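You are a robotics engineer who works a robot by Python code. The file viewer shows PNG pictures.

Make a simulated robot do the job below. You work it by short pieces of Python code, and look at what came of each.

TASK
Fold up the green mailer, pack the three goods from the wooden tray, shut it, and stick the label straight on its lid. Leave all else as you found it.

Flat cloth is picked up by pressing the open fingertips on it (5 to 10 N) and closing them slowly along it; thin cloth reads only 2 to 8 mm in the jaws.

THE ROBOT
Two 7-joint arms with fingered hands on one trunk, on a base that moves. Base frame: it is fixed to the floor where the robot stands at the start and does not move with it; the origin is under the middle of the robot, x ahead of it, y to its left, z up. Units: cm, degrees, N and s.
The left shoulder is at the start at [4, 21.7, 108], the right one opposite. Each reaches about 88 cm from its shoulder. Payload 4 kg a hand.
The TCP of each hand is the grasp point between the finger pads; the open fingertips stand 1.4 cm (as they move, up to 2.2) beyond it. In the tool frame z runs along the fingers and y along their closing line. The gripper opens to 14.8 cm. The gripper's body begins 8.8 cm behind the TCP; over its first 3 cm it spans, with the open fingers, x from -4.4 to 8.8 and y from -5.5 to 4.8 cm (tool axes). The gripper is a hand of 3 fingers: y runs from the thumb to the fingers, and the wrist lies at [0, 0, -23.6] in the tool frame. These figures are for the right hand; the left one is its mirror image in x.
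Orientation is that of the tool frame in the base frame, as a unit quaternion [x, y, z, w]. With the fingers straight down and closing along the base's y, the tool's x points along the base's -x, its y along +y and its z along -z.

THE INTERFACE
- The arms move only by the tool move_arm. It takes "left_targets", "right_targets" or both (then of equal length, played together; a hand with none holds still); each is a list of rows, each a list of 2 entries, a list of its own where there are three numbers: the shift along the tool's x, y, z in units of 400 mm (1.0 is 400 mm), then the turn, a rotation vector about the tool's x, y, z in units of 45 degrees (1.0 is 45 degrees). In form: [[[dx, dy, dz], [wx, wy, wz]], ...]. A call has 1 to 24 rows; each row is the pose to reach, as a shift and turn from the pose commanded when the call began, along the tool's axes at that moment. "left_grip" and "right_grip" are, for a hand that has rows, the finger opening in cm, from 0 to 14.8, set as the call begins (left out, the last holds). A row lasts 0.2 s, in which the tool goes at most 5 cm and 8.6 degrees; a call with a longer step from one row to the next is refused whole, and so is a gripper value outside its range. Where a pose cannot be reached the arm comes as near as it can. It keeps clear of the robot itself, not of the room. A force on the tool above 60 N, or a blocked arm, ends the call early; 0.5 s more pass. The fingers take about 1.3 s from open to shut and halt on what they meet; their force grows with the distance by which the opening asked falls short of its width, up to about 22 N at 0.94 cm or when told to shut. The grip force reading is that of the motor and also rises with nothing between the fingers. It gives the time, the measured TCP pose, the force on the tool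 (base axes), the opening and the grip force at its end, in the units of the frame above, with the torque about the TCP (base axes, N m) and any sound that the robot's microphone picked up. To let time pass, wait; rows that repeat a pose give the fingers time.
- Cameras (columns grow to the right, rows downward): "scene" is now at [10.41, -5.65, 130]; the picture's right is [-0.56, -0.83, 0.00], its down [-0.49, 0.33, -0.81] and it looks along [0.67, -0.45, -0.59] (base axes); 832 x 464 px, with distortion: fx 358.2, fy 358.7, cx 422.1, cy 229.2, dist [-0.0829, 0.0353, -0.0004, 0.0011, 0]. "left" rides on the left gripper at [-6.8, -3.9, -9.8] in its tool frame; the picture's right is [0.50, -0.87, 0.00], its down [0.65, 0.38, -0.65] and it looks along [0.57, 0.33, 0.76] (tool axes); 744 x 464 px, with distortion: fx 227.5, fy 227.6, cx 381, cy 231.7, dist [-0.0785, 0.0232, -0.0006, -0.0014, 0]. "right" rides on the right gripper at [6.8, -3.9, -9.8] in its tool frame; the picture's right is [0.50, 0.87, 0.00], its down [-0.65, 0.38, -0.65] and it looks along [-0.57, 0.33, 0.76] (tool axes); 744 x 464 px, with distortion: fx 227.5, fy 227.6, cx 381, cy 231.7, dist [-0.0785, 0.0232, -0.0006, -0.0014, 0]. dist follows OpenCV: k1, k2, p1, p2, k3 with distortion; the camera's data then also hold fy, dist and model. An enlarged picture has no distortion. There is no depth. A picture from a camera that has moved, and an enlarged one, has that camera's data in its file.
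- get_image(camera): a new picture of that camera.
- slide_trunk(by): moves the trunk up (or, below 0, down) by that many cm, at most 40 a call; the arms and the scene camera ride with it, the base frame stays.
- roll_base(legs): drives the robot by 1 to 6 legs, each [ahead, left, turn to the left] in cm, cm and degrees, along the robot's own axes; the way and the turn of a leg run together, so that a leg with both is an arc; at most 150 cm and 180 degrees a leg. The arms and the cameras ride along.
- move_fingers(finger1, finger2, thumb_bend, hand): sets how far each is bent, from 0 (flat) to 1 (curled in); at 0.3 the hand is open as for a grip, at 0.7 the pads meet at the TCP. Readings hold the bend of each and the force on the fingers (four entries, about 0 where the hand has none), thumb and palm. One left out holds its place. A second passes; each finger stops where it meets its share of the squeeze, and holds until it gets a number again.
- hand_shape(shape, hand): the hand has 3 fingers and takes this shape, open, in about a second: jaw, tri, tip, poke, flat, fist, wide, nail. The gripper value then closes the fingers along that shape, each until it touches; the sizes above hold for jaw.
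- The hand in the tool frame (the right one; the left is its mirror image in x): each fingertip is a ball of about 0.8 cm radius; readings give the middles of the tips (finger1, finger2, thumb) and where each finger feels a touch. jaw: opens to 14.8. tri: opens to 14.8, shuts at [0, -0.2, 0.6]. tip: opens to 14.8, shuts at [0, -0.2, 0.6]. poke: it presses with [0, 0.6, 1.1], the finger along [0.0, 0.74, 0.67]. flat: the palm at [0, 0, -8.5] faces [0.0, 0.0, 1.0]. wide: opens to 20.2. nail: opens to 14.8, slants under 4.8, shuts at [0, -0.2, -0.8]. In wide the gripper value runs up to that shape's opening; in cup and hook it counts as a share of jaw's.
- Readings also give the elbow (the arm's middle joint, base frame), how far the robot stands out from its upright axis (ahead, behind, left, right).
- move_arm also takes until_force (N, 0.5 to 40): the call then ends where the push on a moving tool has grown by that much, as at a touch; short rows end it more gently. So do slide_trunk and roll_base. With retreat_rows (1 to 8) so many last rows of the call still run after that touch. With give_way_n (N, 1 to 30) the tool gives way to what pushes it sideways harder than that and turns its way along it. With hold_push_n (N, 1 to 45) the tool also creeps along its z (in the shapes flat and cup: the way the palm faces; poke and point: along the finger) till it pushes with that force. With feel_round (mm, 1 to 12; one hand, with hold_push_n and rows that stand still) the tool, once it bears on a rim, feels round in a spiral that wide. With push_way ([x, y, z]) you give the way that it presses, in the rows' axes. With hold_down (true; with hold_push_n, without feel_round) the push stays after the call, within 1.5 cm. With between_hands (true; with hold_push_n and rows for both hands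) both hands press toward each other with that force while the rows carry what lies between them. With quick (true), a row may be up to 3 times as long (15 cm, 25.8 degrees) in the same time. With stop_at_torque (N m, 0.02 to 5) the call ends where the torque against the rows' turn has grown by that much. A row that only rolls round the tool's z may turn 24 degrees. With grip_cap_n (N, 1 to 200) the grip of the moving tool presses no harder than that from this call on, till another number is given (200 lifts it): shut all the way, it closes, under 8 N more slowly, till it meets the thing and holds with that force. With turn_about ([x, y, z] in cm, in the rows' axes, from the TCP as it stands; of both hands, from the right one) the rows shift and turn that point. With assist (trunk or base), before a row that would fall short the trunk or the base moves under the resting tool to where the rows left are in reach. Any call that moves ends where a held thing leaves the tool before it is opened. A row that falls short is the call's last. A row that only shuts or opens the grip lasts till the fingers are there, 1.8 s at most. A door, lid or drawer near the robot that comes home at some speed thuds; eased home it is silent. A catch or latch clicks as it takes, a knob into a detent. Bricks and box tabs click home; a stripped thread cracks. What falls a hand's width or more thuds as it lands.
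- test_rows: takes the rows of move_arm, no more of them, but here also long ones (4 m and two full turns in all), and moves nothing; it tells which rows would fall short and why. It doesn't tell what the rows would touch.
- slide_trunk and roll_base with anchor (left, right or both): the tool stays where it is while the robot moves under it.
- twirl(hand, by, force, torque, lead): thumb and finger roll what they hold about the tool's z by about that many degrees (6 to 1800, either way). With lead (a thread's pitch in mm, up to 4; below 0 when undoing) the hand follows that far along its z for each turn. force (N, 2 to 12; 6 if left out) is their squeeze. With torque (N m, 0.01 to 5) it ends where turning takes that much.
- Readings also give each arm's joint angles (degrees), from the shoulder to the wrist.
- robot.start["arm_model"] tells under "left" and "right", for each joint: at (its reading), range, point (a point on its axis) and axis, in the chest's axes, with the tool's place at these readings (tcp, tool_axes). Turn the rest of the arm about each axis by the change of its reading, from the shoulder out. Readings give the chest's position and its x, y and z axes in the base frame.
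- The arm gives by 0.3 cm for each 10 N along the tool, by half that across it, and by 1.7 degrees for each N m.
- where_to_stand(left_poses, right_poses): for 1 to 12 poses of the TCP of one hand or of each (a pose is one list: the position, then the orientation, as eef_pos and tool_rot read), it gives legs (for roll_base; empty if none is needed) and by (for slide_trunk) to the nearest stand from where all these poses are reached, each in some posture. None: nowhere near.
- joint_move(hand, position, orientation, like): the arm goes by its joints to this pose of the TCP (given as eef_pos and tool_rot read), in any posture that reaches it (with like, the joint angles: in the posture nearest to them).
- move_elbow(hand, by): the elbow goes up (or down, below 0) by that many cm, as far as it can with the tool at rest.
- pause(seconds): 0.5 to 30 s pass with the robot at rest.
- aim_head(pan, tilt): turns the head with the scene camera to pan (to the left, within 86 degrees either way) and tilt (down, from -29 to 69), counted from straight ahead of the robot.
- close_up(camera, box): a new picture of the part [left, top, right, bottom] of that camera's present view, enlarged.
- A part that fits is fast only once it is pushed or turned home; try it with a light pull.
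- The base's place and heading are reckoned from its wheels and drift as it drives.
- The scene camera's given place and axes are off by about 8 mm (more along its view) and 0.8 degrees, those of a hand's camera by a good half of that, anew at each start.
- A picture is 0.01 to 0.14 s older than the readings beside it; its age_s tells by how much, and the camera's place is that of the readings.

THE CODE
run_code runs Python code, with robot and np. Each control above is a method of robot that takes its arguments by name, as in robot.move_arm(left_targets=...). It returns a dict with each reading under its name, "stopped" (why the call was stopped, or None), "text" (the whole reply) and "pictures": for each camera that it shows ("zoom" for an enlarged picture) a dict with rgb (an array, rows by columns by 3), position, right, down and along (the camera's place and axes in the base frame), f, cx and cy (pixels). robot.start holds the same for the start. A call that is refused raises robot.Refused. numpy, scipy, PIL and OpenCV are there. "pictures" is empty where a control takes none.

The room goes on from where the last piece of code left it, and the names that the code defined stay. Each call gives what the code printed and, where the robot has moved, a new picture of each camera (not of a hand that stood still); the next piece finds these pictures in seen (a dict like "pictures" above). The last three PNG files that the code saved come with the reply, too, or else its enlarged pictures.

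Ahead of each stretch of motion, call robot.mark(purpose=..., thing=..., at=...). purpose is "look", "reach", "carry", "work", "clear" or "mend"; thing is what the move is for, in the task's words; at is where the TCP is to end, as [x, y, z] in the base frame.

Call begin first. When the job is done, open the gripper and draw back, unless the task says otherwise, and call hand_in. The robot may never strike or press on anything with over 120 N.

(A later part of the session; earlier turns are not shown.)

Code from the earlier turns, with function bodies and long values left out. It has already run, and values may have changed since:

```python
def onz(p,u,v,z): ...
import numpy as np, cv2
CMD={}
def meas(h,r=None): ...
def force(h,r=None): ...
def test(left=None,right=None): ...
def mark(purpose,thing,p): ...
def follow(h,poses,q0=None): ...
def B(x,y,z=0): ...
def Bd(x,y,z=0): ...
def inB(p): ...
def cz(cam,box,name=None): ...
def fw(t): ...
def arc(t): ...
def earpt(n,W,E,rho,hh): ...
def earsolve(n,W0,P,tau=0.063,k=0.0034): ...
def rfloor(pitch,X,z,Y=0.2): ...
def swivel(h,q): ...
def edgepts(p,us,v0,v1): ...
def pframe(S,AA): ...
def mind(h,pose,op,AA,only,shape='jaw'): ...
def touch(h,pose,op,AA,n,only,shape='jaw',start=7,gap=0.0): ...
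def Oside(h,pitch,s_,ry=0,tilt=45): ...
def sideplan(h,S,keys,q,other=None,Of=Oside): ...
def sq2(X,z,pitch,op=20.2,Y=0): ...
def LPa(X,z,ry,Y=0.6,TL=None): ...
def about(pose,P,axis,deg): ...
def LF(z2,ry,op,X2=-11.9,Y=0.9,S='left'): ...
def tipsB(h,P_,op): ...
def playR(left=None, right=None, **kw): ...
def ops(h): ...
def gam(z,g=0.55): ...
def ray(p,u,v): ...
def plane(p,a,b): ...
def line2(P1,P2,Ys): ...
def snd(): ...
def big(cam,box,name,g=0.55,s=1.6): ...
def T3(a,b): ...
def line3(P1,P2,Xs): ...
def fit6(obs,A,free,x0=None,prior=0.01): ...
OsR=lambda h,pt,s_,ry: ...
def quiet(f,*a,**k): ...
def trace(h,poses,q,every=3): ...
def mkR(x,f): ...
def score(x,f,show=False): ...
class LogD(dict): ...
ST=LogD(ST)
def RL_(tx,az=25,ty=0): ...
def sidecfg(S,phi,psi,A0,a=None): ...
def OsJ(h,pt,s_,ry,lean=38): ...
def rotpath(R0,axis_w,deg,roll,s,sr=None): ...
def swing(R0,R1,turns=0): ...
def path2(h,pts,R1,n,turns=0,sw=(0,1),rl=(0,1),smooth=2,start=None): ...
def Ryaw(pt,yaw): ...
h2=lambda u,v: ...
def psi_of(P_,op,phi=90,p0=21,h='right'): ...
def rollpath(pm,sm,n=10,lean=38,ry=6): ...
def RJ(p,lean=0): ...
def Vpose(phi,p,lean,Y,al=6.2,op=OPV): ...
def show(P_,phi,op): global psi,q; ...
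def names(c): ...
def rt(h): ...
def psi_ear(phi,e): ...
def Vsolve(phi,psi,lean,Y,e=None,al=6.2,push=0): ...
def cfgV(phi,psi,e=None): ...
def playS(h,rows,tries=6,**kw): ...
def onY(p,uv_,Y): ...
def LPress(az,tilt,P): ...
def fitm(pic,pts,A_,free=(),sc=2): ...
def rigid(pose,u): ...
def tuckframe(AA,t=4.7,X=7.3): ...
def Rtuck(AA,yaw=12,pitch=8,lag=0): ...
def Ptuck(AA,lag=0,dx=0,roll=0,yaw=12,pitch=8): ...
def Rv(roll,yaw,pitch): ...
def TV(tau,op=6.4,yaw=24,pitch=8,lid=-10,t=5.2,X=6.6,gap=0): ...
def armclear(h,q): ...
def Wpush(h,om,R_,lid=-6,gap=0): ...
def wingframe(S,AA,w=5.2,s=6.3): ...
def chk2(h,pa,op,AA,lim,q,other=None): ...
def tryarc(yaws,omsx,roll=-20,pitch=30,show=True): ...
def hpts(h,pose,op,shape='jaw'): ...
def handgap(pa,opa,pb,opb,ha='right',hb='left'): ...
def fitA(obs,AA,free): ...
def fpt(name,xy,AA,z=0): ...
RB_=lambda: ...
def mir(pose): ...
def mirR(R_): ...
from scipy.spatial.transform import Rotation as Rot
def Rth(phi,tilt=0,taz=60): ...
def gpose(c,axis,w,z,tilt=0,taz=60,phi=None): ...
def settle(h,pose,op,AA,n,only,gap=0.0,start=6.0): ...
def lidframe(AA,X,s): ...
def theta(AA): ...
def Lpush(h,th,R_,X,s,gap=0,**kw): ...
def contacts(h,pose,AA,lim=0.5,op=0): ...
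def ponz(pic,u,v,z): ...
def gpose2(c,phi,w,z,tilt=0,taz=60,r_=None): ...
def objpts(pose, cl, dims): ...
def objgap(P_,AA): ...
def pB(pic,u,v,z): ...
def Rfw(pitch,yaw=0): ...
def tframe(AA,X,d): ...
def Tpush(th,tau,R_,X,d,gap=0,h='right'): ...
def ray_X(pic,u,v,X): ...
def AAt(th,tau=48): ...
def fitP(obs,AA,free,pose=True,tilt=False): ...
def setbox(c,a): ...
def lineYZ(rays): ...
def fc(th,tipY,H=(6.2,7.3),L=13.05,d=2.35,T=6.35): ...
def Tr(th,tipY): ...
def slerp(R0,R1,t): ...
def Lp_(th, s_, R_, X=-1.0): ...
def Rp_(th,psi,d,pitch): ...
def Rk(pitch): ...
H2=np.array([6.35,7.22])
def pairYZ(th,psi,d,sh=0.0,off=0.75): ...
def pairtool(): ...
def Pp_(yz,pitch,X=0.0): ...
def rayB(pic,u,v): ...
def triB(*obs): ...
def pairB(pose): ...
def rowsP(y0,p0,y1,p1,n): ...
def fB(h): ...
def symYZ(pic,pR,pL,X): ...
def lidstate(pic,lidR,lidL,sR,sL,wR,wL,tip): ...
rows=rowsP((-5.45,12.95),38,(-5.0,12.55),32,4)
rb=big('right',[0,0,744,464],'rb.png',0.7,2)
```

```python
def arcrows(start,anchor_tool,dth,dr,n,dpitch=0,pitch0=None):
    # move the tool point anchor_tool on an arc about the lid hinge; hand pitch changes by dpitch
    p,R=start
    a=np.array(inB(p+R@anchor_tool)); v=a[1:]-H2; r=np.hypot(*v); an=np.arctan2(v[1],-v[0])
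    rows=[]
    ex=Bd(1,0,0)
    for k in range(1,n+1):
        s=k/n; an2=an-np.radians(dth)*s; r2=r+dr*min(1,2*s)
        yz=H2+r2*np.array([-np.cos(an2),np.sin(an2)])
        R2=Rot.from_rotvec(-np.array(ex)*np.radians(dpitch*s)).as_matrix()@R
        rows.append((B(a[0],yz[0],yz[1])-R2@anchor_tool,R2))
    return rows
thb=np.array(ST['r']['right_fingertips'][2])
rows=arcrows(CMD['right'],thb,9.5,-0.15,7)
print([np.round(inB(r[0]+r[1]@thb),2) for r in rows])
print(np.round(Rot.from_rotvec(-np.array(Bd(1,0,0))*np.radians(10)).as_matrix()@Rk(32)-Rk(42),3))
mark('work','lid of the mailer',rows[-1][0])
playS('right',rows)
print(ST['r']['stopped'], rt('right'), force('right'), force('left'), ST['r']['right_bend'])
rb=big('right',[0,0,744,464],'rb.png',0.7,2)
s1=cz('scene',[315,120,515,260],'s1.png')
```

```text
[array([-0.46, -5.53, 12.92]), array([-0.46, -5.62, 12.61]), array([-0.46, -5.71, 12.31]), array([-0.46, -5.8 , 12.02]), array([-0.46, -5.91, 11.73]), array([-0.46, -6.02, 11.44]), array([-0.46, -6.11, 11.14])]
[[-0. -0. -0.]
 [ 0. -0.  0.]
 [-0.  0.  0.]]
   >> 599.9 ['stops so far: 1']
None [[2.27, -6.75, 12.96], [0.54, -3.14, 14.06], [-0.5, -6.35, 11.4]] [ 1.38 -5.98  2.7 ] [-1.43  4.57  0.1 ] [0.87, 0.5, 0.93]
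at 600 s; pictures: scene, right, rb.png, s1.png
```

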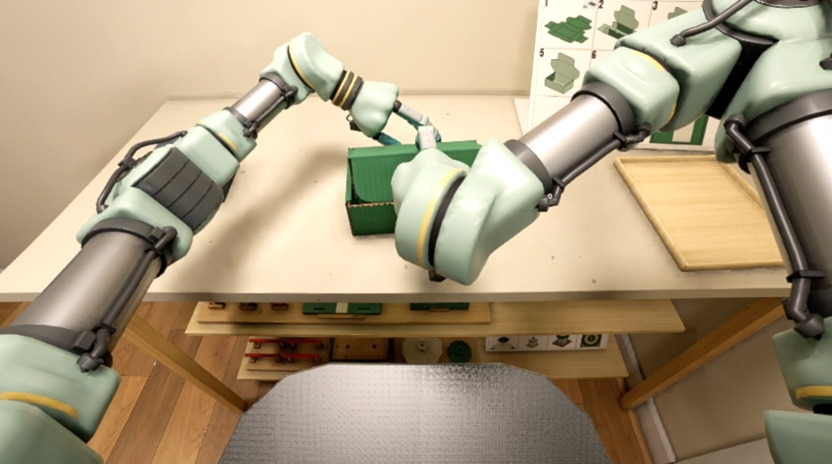

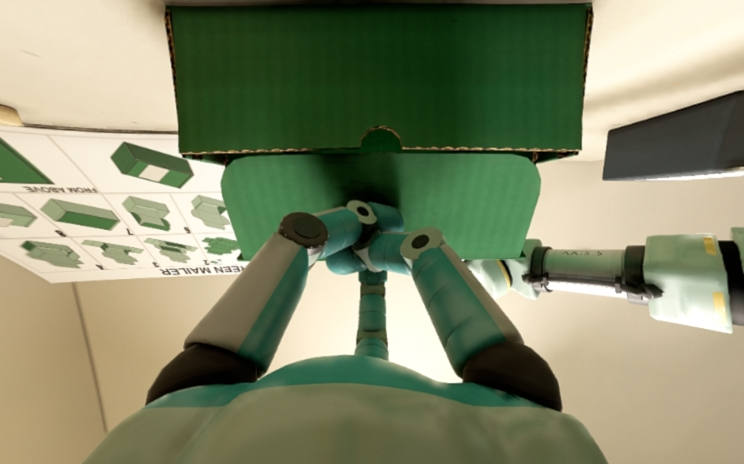

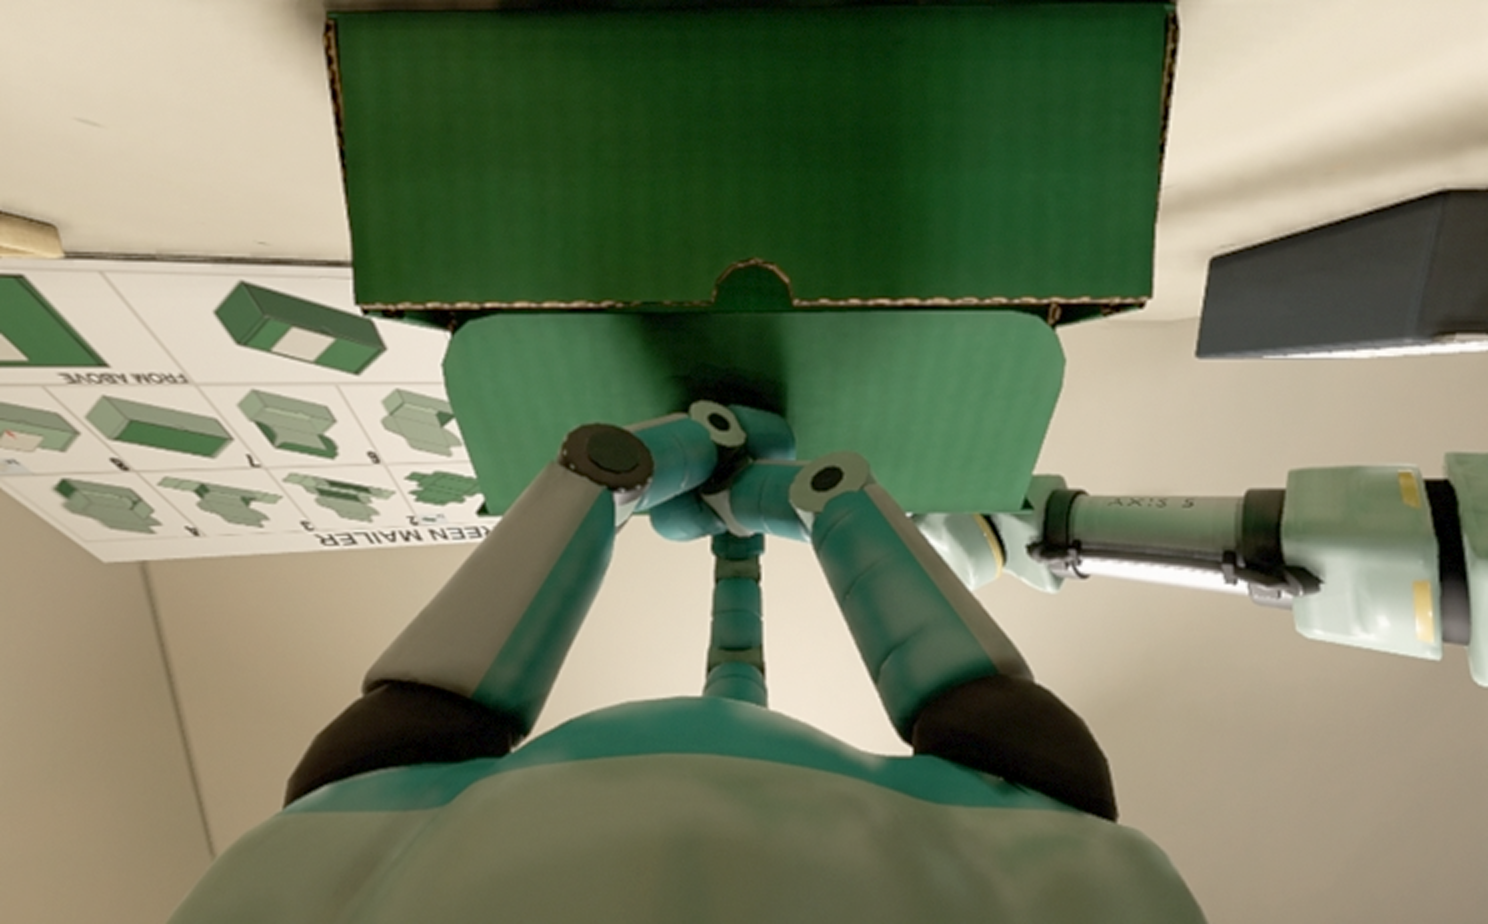

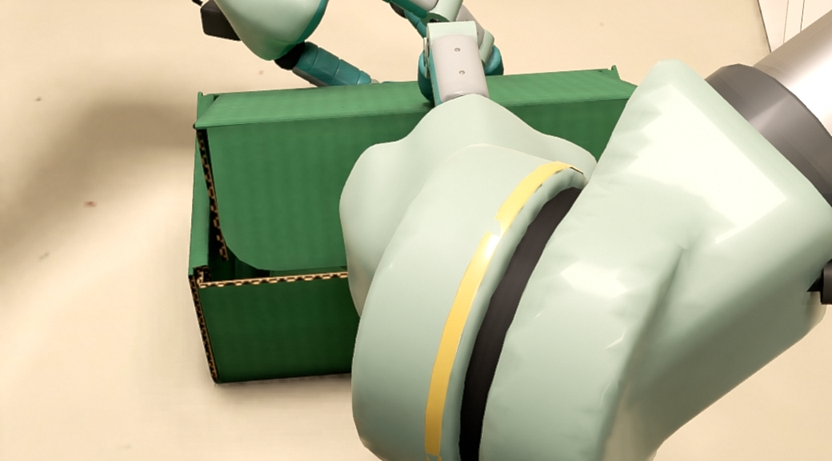

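```python
lidstate(rb,(476,514),(1033,512),(443,368),(1066,367),(356,303),(1152,298),(750,311))
z1=cz('right',[160,120,280,195],'z1.png')
z2=cz('right',[480,120,600,195],'z2.png')
z3=cz('scene',[340,175,410,220],'z3.png')
```

```text
crease [-4.52 13.46] side [-6.    8.59] wall [-7.06  6.91] th 29.9 psi 73.1 tau 103.0 tip [-6.46  7.06] len 6.68 d 3.15 off 0.34
at 600 s; pictures: z1.png, z2.png, z3.png
```

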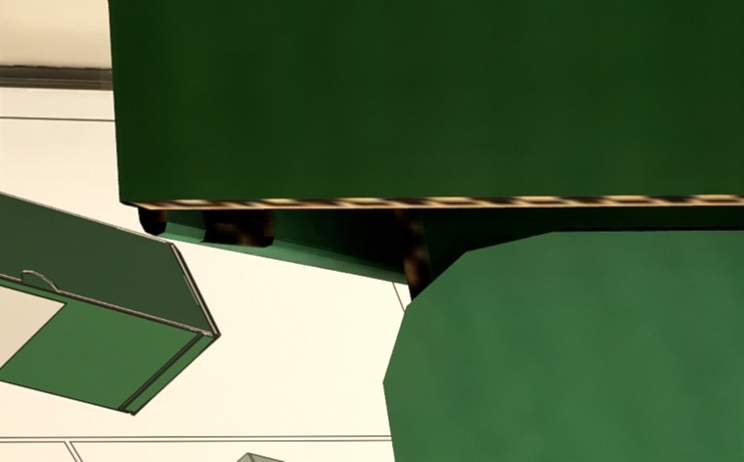

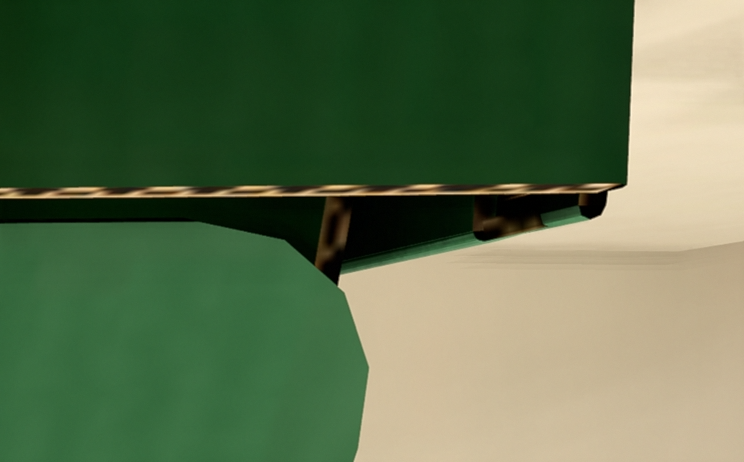

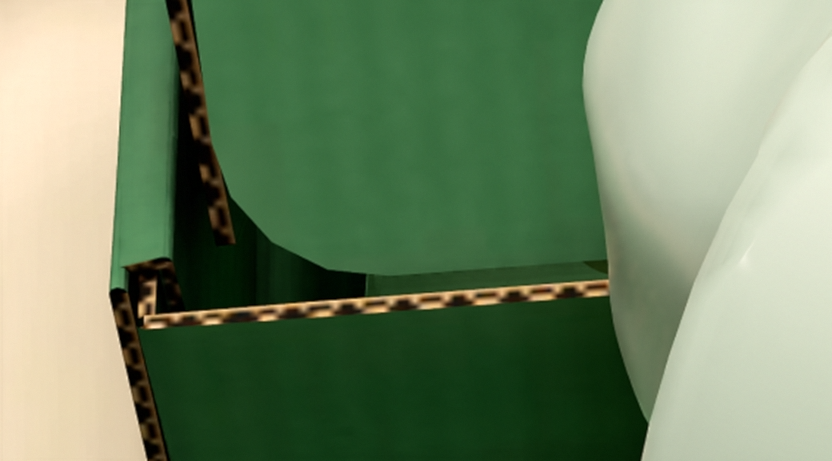

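```python
thb=np.array(ST['r']['right_fingertips'][2])
rows=arcrows(CMD['right'],thb,11,-0.2,8)
mark('work','lid of the mailer',rows[-1][0])
playS('right',rows)
print(ST['r']['stopped'], rt('right'), force('right'), force('left'), ST['r']['right_bend'], ST['r']['right_finger forces'])
rb=big('right',[0,0,744,464],'rb.png',0.7,2)
s1=cz('scene',[315,120,515,260],'s1.png')
```

```text
>> 602.1 ['stops so far: 1']
None [[2.12, -7.06, 10.39], [0.35, -3.59, 11.63], [-0.64, -6.65, 8.83]] [ 3.2  -3.96  1.6 ] [-1.76  4.31 -0.5 ] [0.88, 0.49, 0.93] [0.0, 0.3, 0.1, 0.0, 0.1, 0.1]
at 602 s; pictures: scene, right, rb.png, s1.png
```

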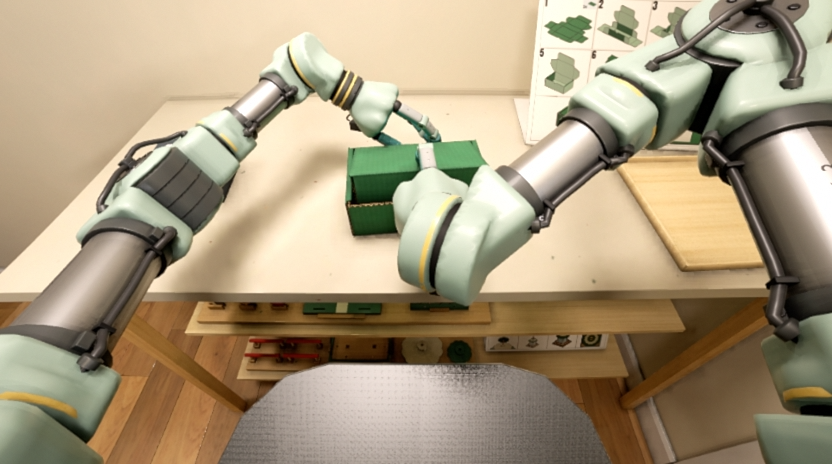

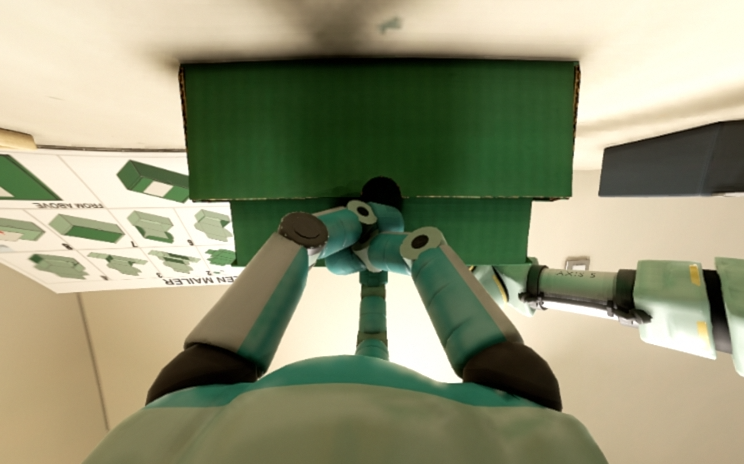

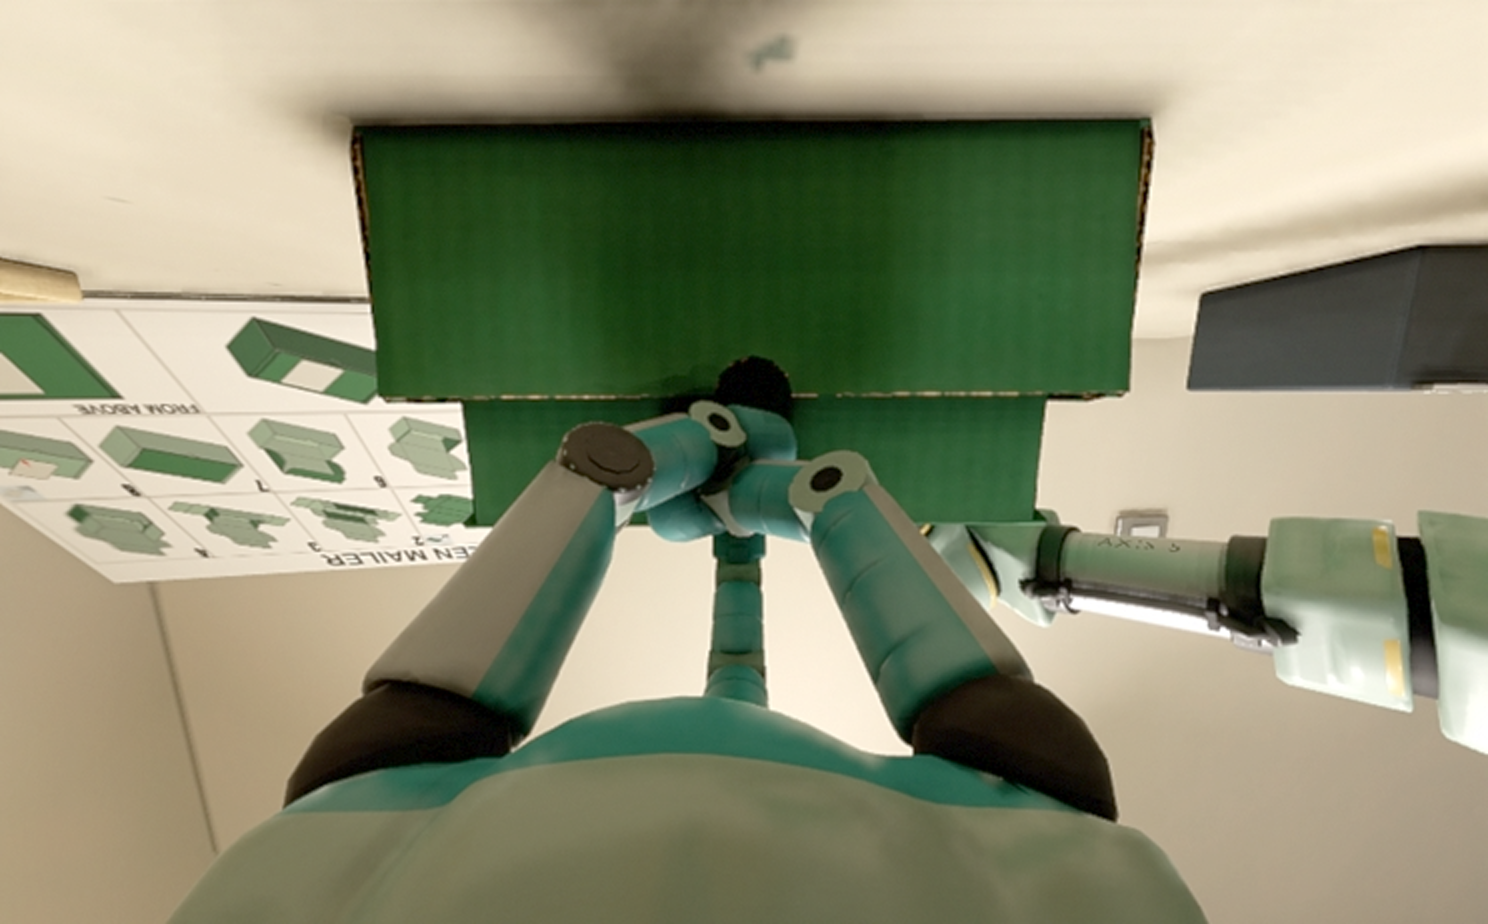

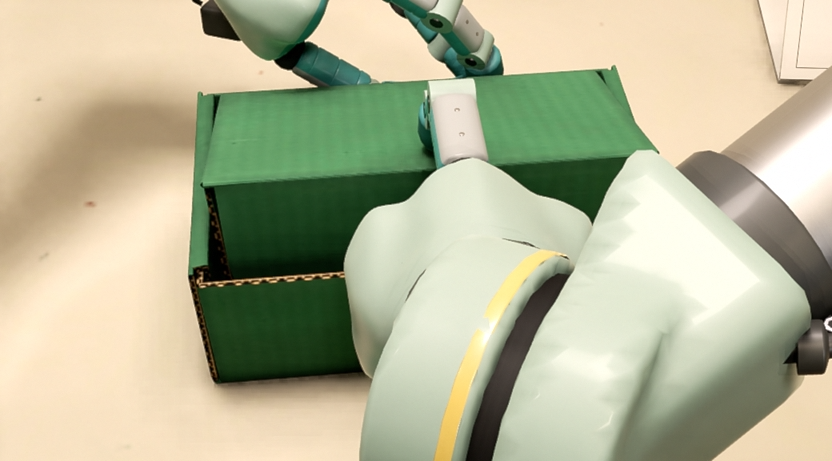

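```python
kp=np.array(ST['r']['right_fingertips'][1])
def arcrows2(start,anchor_tool,dth,dr,n,dpitch,ease=0.75):
    p,R=start
    a=np.array(inB(p+R@anchor_tool)); v=a[1:]-H2; r=np.hypot(*v); an=np.arctan2(v[1],-v[0])
    rows=[]; ex=np.array(Bd(1,0,0))
    for k in range(1,n+1):
        s=k/n; sp=min(1,s/ease); sd=s**1.5
        an2=an-np.radians(dth)*sd; r2=r+dr*sp
        yz=H2+r2*np.array([-np.cos(an2),np.sin(an2)])
        R2=Rot.from_rotvec(-ex*np.radians(dpitch*sp)).as_matrix()@R
        rows.append((B(a[0],yz[0],yz[1])-R2@anchor_tool,R2))
    return rows
rows=arcrows2(CMD['right'],kp,16.5,-0.6,16,58)
for r in rows[::2]+[rows[-1]]:
    print(np.round(inB(r[0]+r[1]@kp),2), np.round(inB(r[0]+r[1]@thb),2), np.round(inB(r[0]+r[1]@np.array([0,-1.6,-0.4])),2))
q,err=follow('right',rows,np.array(ST['r']['right_joint angles'])); print(np.round(q),err,armclear('right',q))
print(test(right=rows))
print([round(handgap(r,6,CMD['left'],0),1) for r in rows[::5]])
```

```text
[ 0.44 -3.55 11.56] [-0.56 -6.82  9.03] [ 1.87 -7.53  7.82]
[ 0.44 -3.53 11.34] [-0.56 -7.19  9.39] [ 1.87 -8.09  8.31]
[ 0.44 -3.55 11.03] [-0.56 -7.48  9.72] [ 1.87 -8.54  8.82]
[ 0.44 -3.57 10.67] [-0.56 -7.67 10.04] [ 1.87 -8.87  9.32]
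[ 0.44 -3.6  10.26] [-0.56 -7.74 10.33] [ 1.87 -9.05  9.82]
[ 0.44 -3.63  9.81] [-0.56 -7.7  10.57] [ 1.87 -9.07 10.29]
[ 0.44 -3.69  9.33] [-0.56 -7.68 10.43] [ 1.87 -9.07 10.27]
[ 0.44 -3.78  8.82] [-0.56 -7.78  9.92] [ 1.87 -9.17  9.76]
[ 0.44 -3.82  8.55] [-0.56 -7.81  9.65] [ 1.87 -9.21  9.49]
[ 104.   15.  -92.   96.  140. -110.   51.] 0.0007051235301097189 30.5
every row is in reach
right fingertips at the last pose, as now bent (base frame): [[62.5, -58.0, 96.1], [65.0, -55.7, 93.7], [60.8, -55.5, 94.8]]
Traceback (most recent call last):
  File "code403", line 19, in <module>
    print([round(handgap(r,6,CMD['left'],0),1) for r in rows[::5]])
           ~~~~~^^^^^^^^^^^^^^^^^^^^^^^^^^^^^^
TypeError: type tuple doesn't define __round__ method
at 602 s; pictures: scene
```

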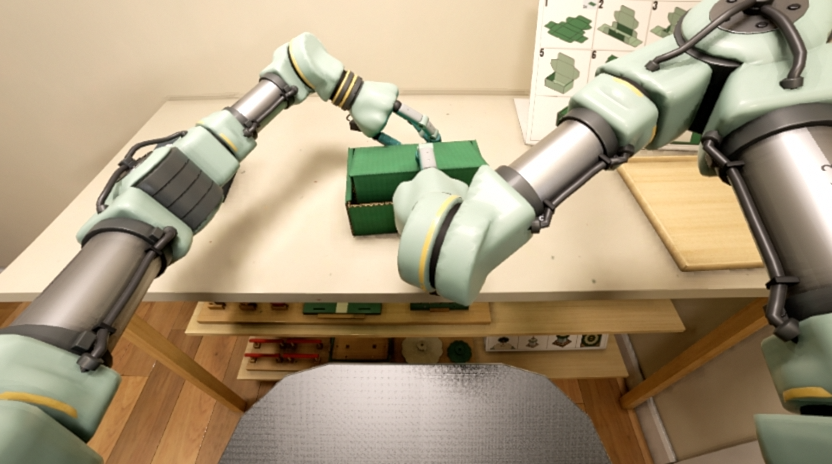

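```python
print([handgap(r,6,CMD['left'],0) for r in rows[::5]])
mark('work','lid of the mailer',rows[-1][0])
playS('right',rows,until_force=8)
print(ST['r']['stopped'], rt('right'), force('right'), force('left'), ST['r']['right_bend'], ST['r']['right_finger forces'])
rb=big('right',[0,0,744,464],'rb.png',0.7,2)
s1=cz('scene',[315,120,515,260],'s1.png')
```

```text
[(9.6, 'f2tip', 'f2mid'), (9.5, 'f2dist', 'f2prox'), (8.1, 'f2mid', 'f2prox'), (7.6, 'f2mid', 'f2prox')]
   >> 605.9 ['stops so far: 1']
None [[2.38, -6.59, 11.15], [1.39, -3.46, 8.81], [-0.41, -7.88, 9.76]] [-0.65  0.47  2.1 ] [ 0.01  0.1  -0.2 ] [0.88, 0.48, 0.93] [0.0, 2.0, 0.0, 0.1, 0.0, 0.0]
at 606 s; pictures: scene, right, rb.png, s1.png
```

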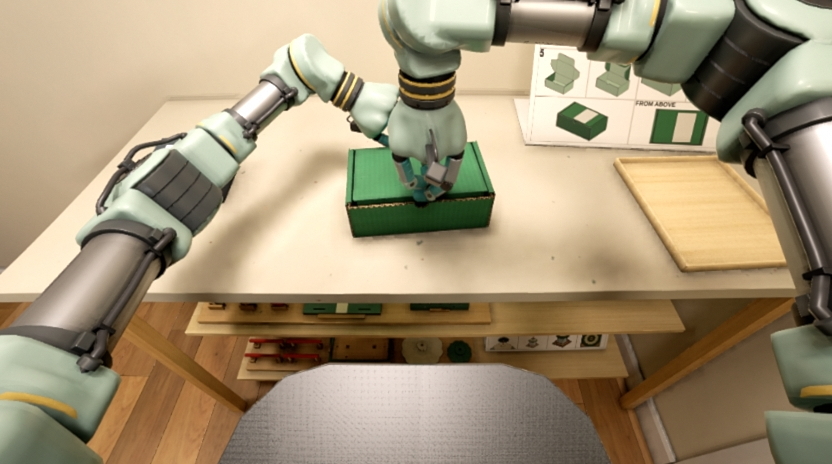

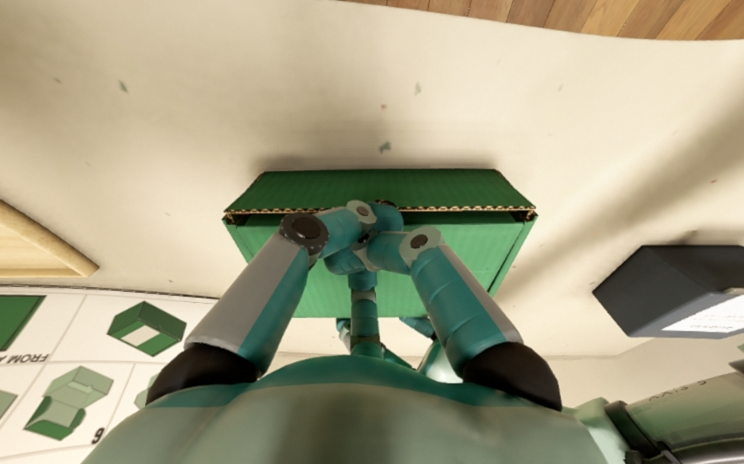

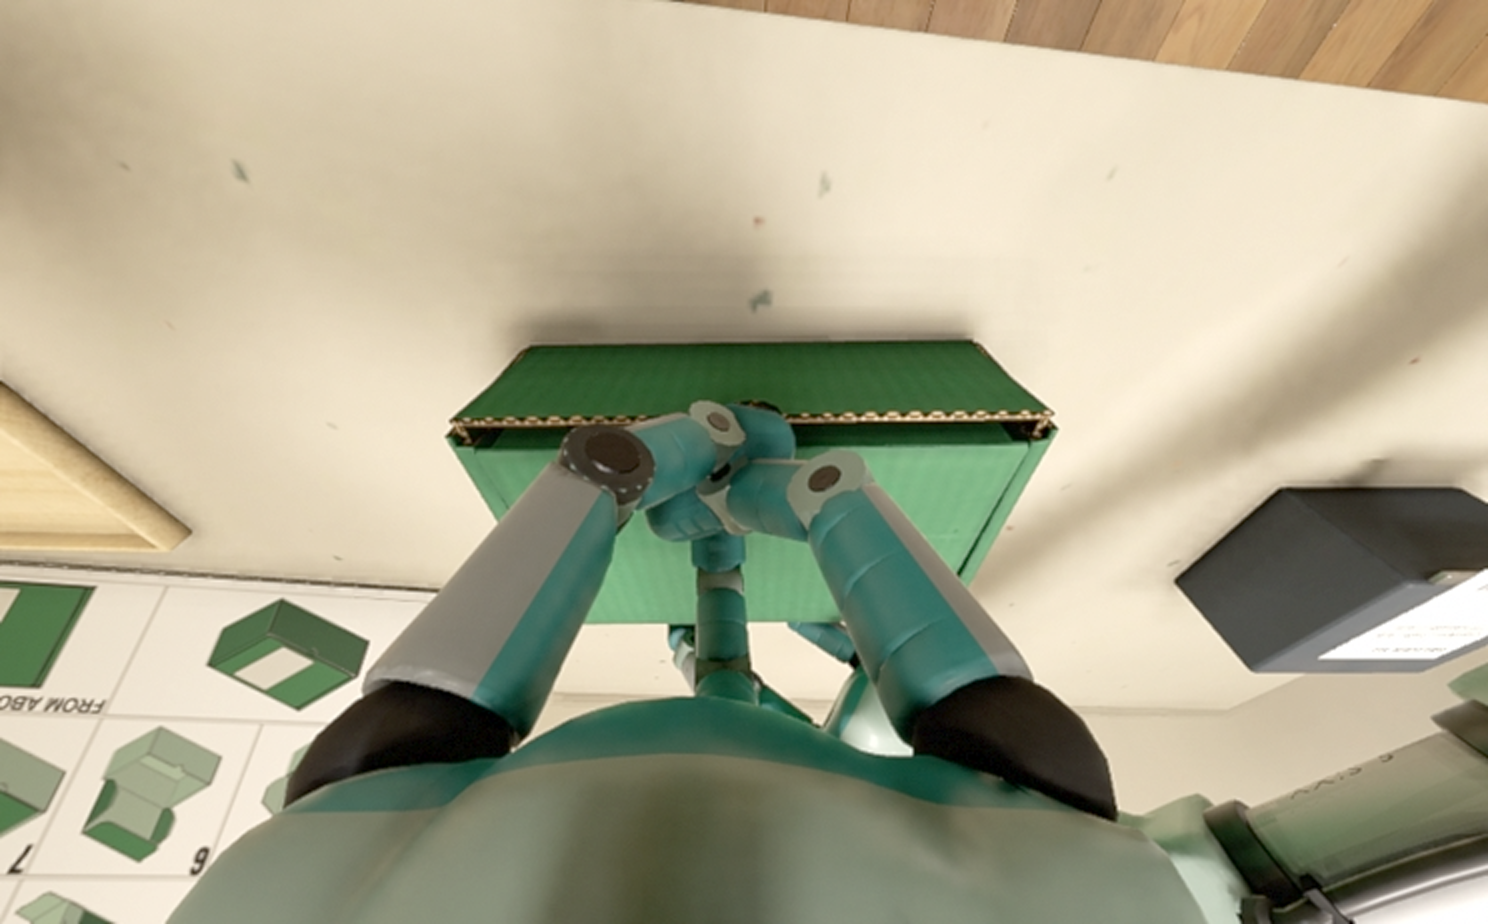

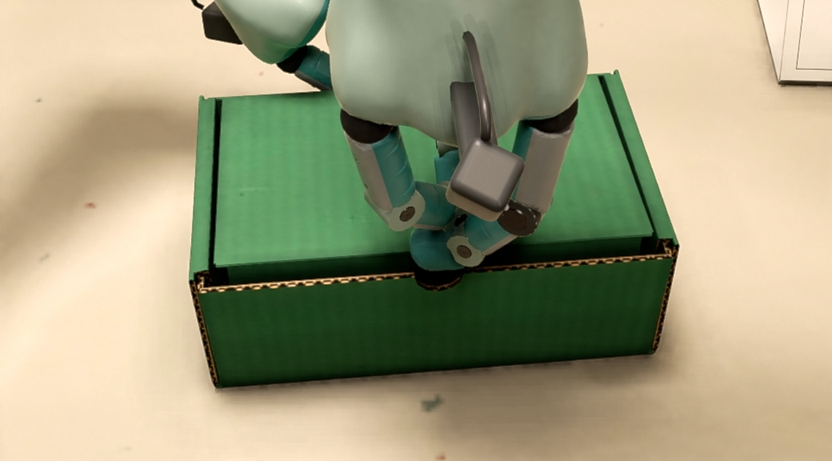

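```python
p,R=CMD['right']
rows=[(p+np.array([0,0,-0.2*k])+np.array(Bd(0,-0.03*k,0)),R) for k in range(1,7)]
mark('work','lid of the mailer',rows[-1][0])
playS('right',rows,until_force=3)
print(ST['r']['stopped'], rt('right'), force('right'), force('left'), ST['r']['right_bend'], ST['r']['right_finger forces'], inB(meas('right')[0]))
print([l for l in ST['r']['text'].split('\n') if 'sound' in l.lower() or 'click' in l.lower() or 'heard' in l.lower()])
rb=big('right',[0,0,744,464],'rb.png',0.7,2)
s1=cz('scene',[315,120,515,260],'s1.png')
```

```text
>> 607.4 ['stops so far: 1']
None [[2.37, -6.8, 9.8], [2.65, -4.29, 7.86], [-0.42, -8.09, 8.4]] [-1.12  0.82  4.  ] [-0.01 -1.    0.1 ] [0.88, 0.51, 0.93] [0.1, 4.0, 0.0, 0.0, 0.0, 0.0] [ 0.53 -8.56  7.97]
[]
at 607 s; pictures: scene, right, rb.png, s1.png
```

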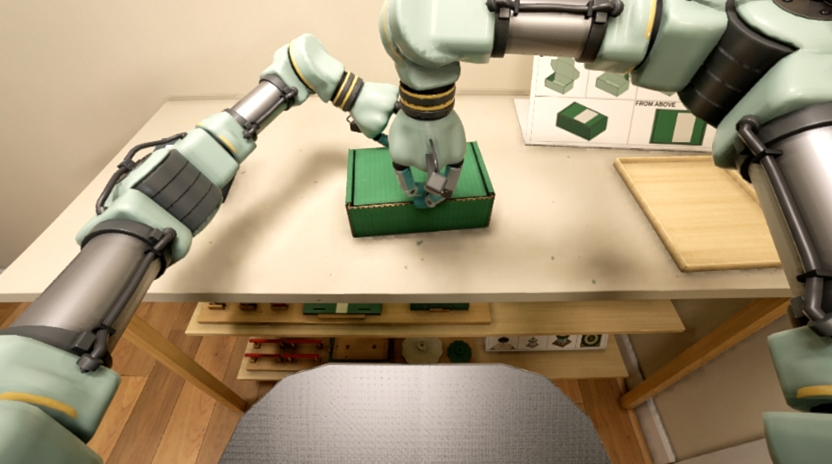

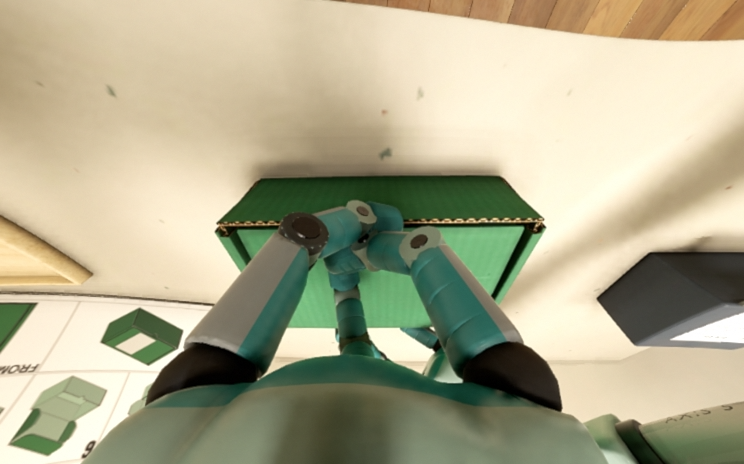

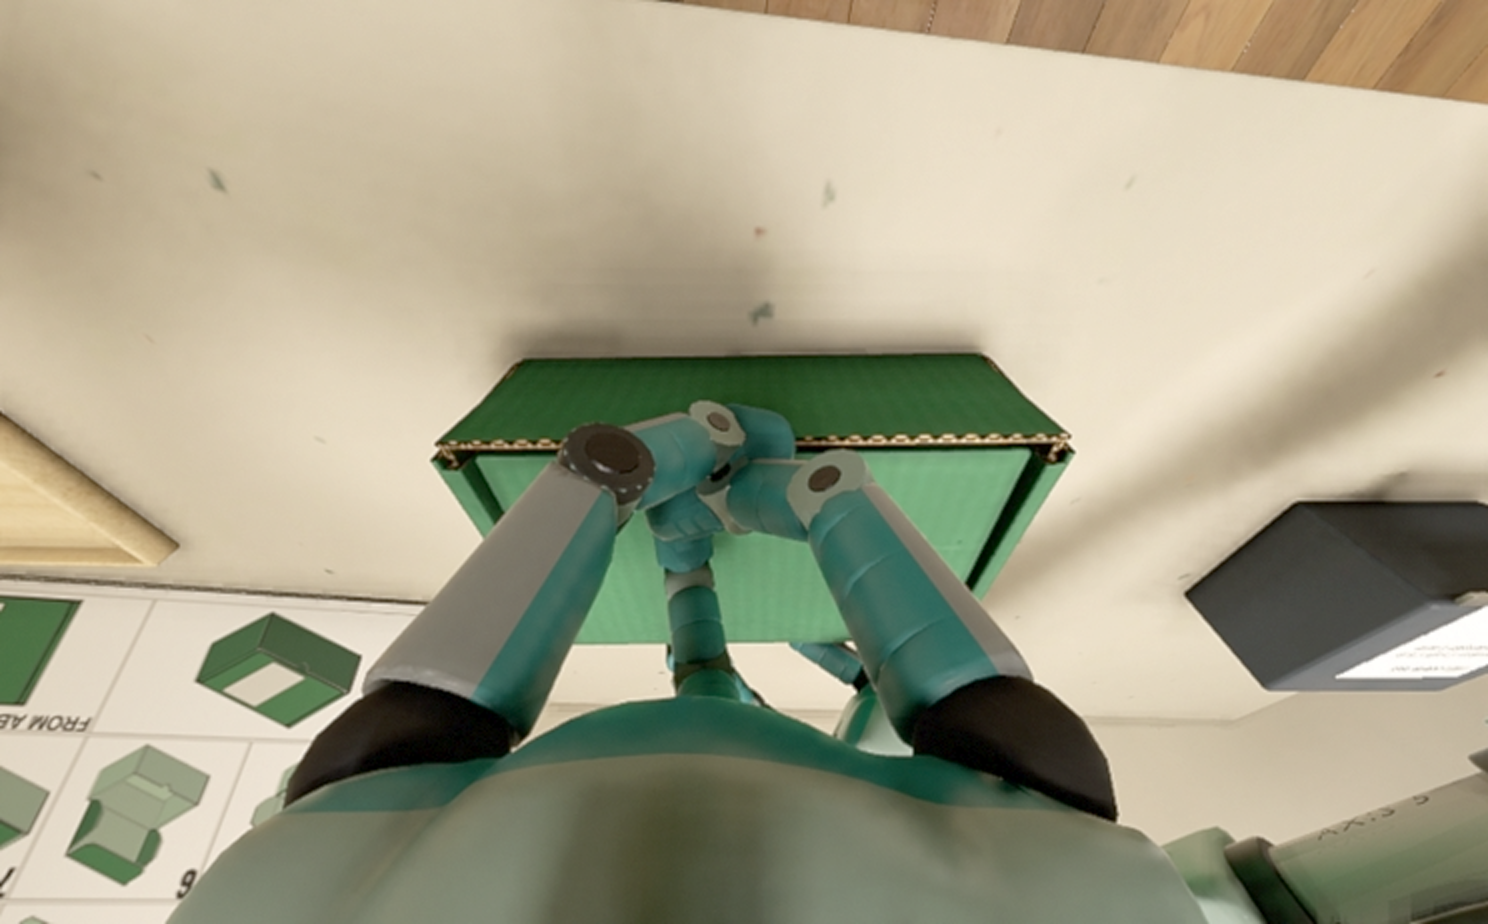

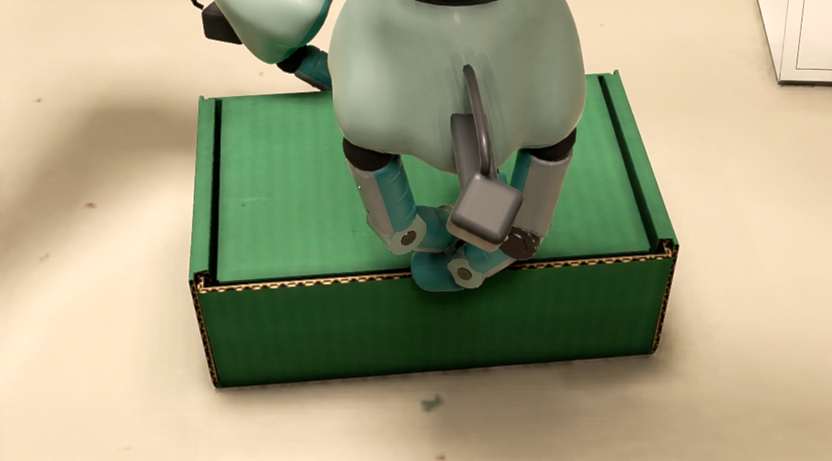

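```python
c1=cz('scene',[635,95,725,152],'c1.png')
c2=cz('right',[570,220,744,350],'c2.png')
c3=cz('right',[0,280,200,420],'c3.png')
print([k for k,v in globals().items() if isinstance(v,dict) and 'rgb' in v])
import os; print(sorted(os.listdir('.'))[:300])
```

```text
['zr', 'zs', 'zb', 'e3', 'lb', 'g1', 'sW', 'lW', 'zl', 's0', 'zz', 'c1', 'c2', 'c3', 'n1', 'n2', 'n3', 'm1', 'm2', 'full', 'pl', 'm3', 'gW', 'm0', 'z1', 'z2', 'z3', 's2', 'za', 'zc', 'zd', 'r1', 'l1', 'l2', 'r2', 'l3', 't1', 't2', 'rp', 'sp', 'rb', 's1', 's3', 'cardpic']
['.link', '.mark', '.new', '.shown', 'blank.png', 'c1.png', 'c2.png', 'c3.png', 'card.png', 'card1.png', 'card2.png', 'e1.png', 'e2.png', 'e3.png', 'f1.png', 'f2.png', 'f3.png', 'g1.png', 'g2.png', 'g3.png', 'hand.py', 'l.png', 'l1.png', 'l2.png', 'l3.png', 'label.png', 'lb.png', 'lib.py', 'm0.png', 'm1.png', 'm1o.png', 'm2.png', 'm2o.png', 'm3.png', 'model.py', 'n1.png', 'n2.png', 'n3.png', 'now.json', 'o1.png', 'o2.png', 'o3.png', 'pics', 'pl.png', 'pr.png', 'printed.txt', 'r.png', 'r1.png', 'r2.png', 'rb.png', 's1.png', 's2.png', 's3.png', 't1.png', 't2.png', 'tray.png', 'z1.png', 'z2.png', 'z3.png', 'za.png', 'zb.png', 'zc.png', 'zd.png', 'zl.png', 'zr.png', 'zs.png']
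at 607 s; pictures: c1.png, c2.png, c3.png
```

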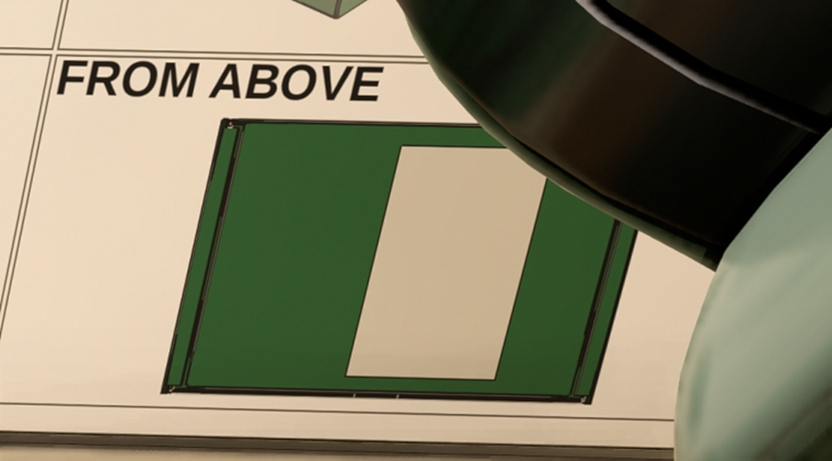

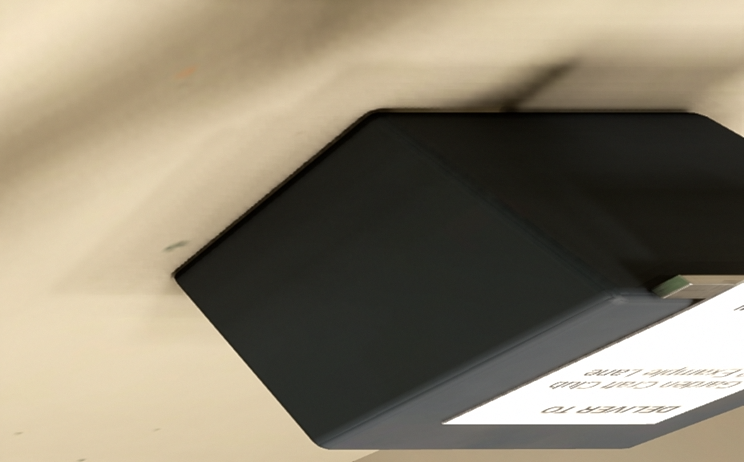

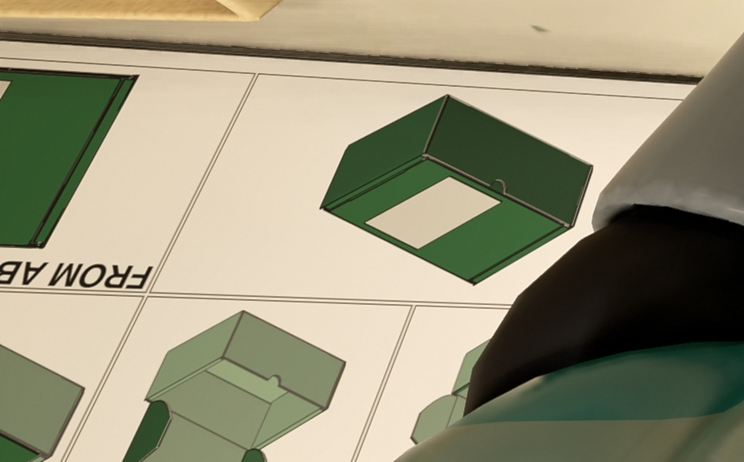

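View /tmp/does_not_matter

```text
The path /tmp/does_not_matter does not exist. Please provide a valid path.
```

```python
from PIL import Image
print(os.getcwd())
for a,b in (('label.png','o1.png'),('card1.png','o2.png'),('card2.png','o3.png')):
    Image.open(a).save(b)
```

```text
/workdir/runs/start0
at 607 s; pictures: o1.png, o2.png, o3.png
```

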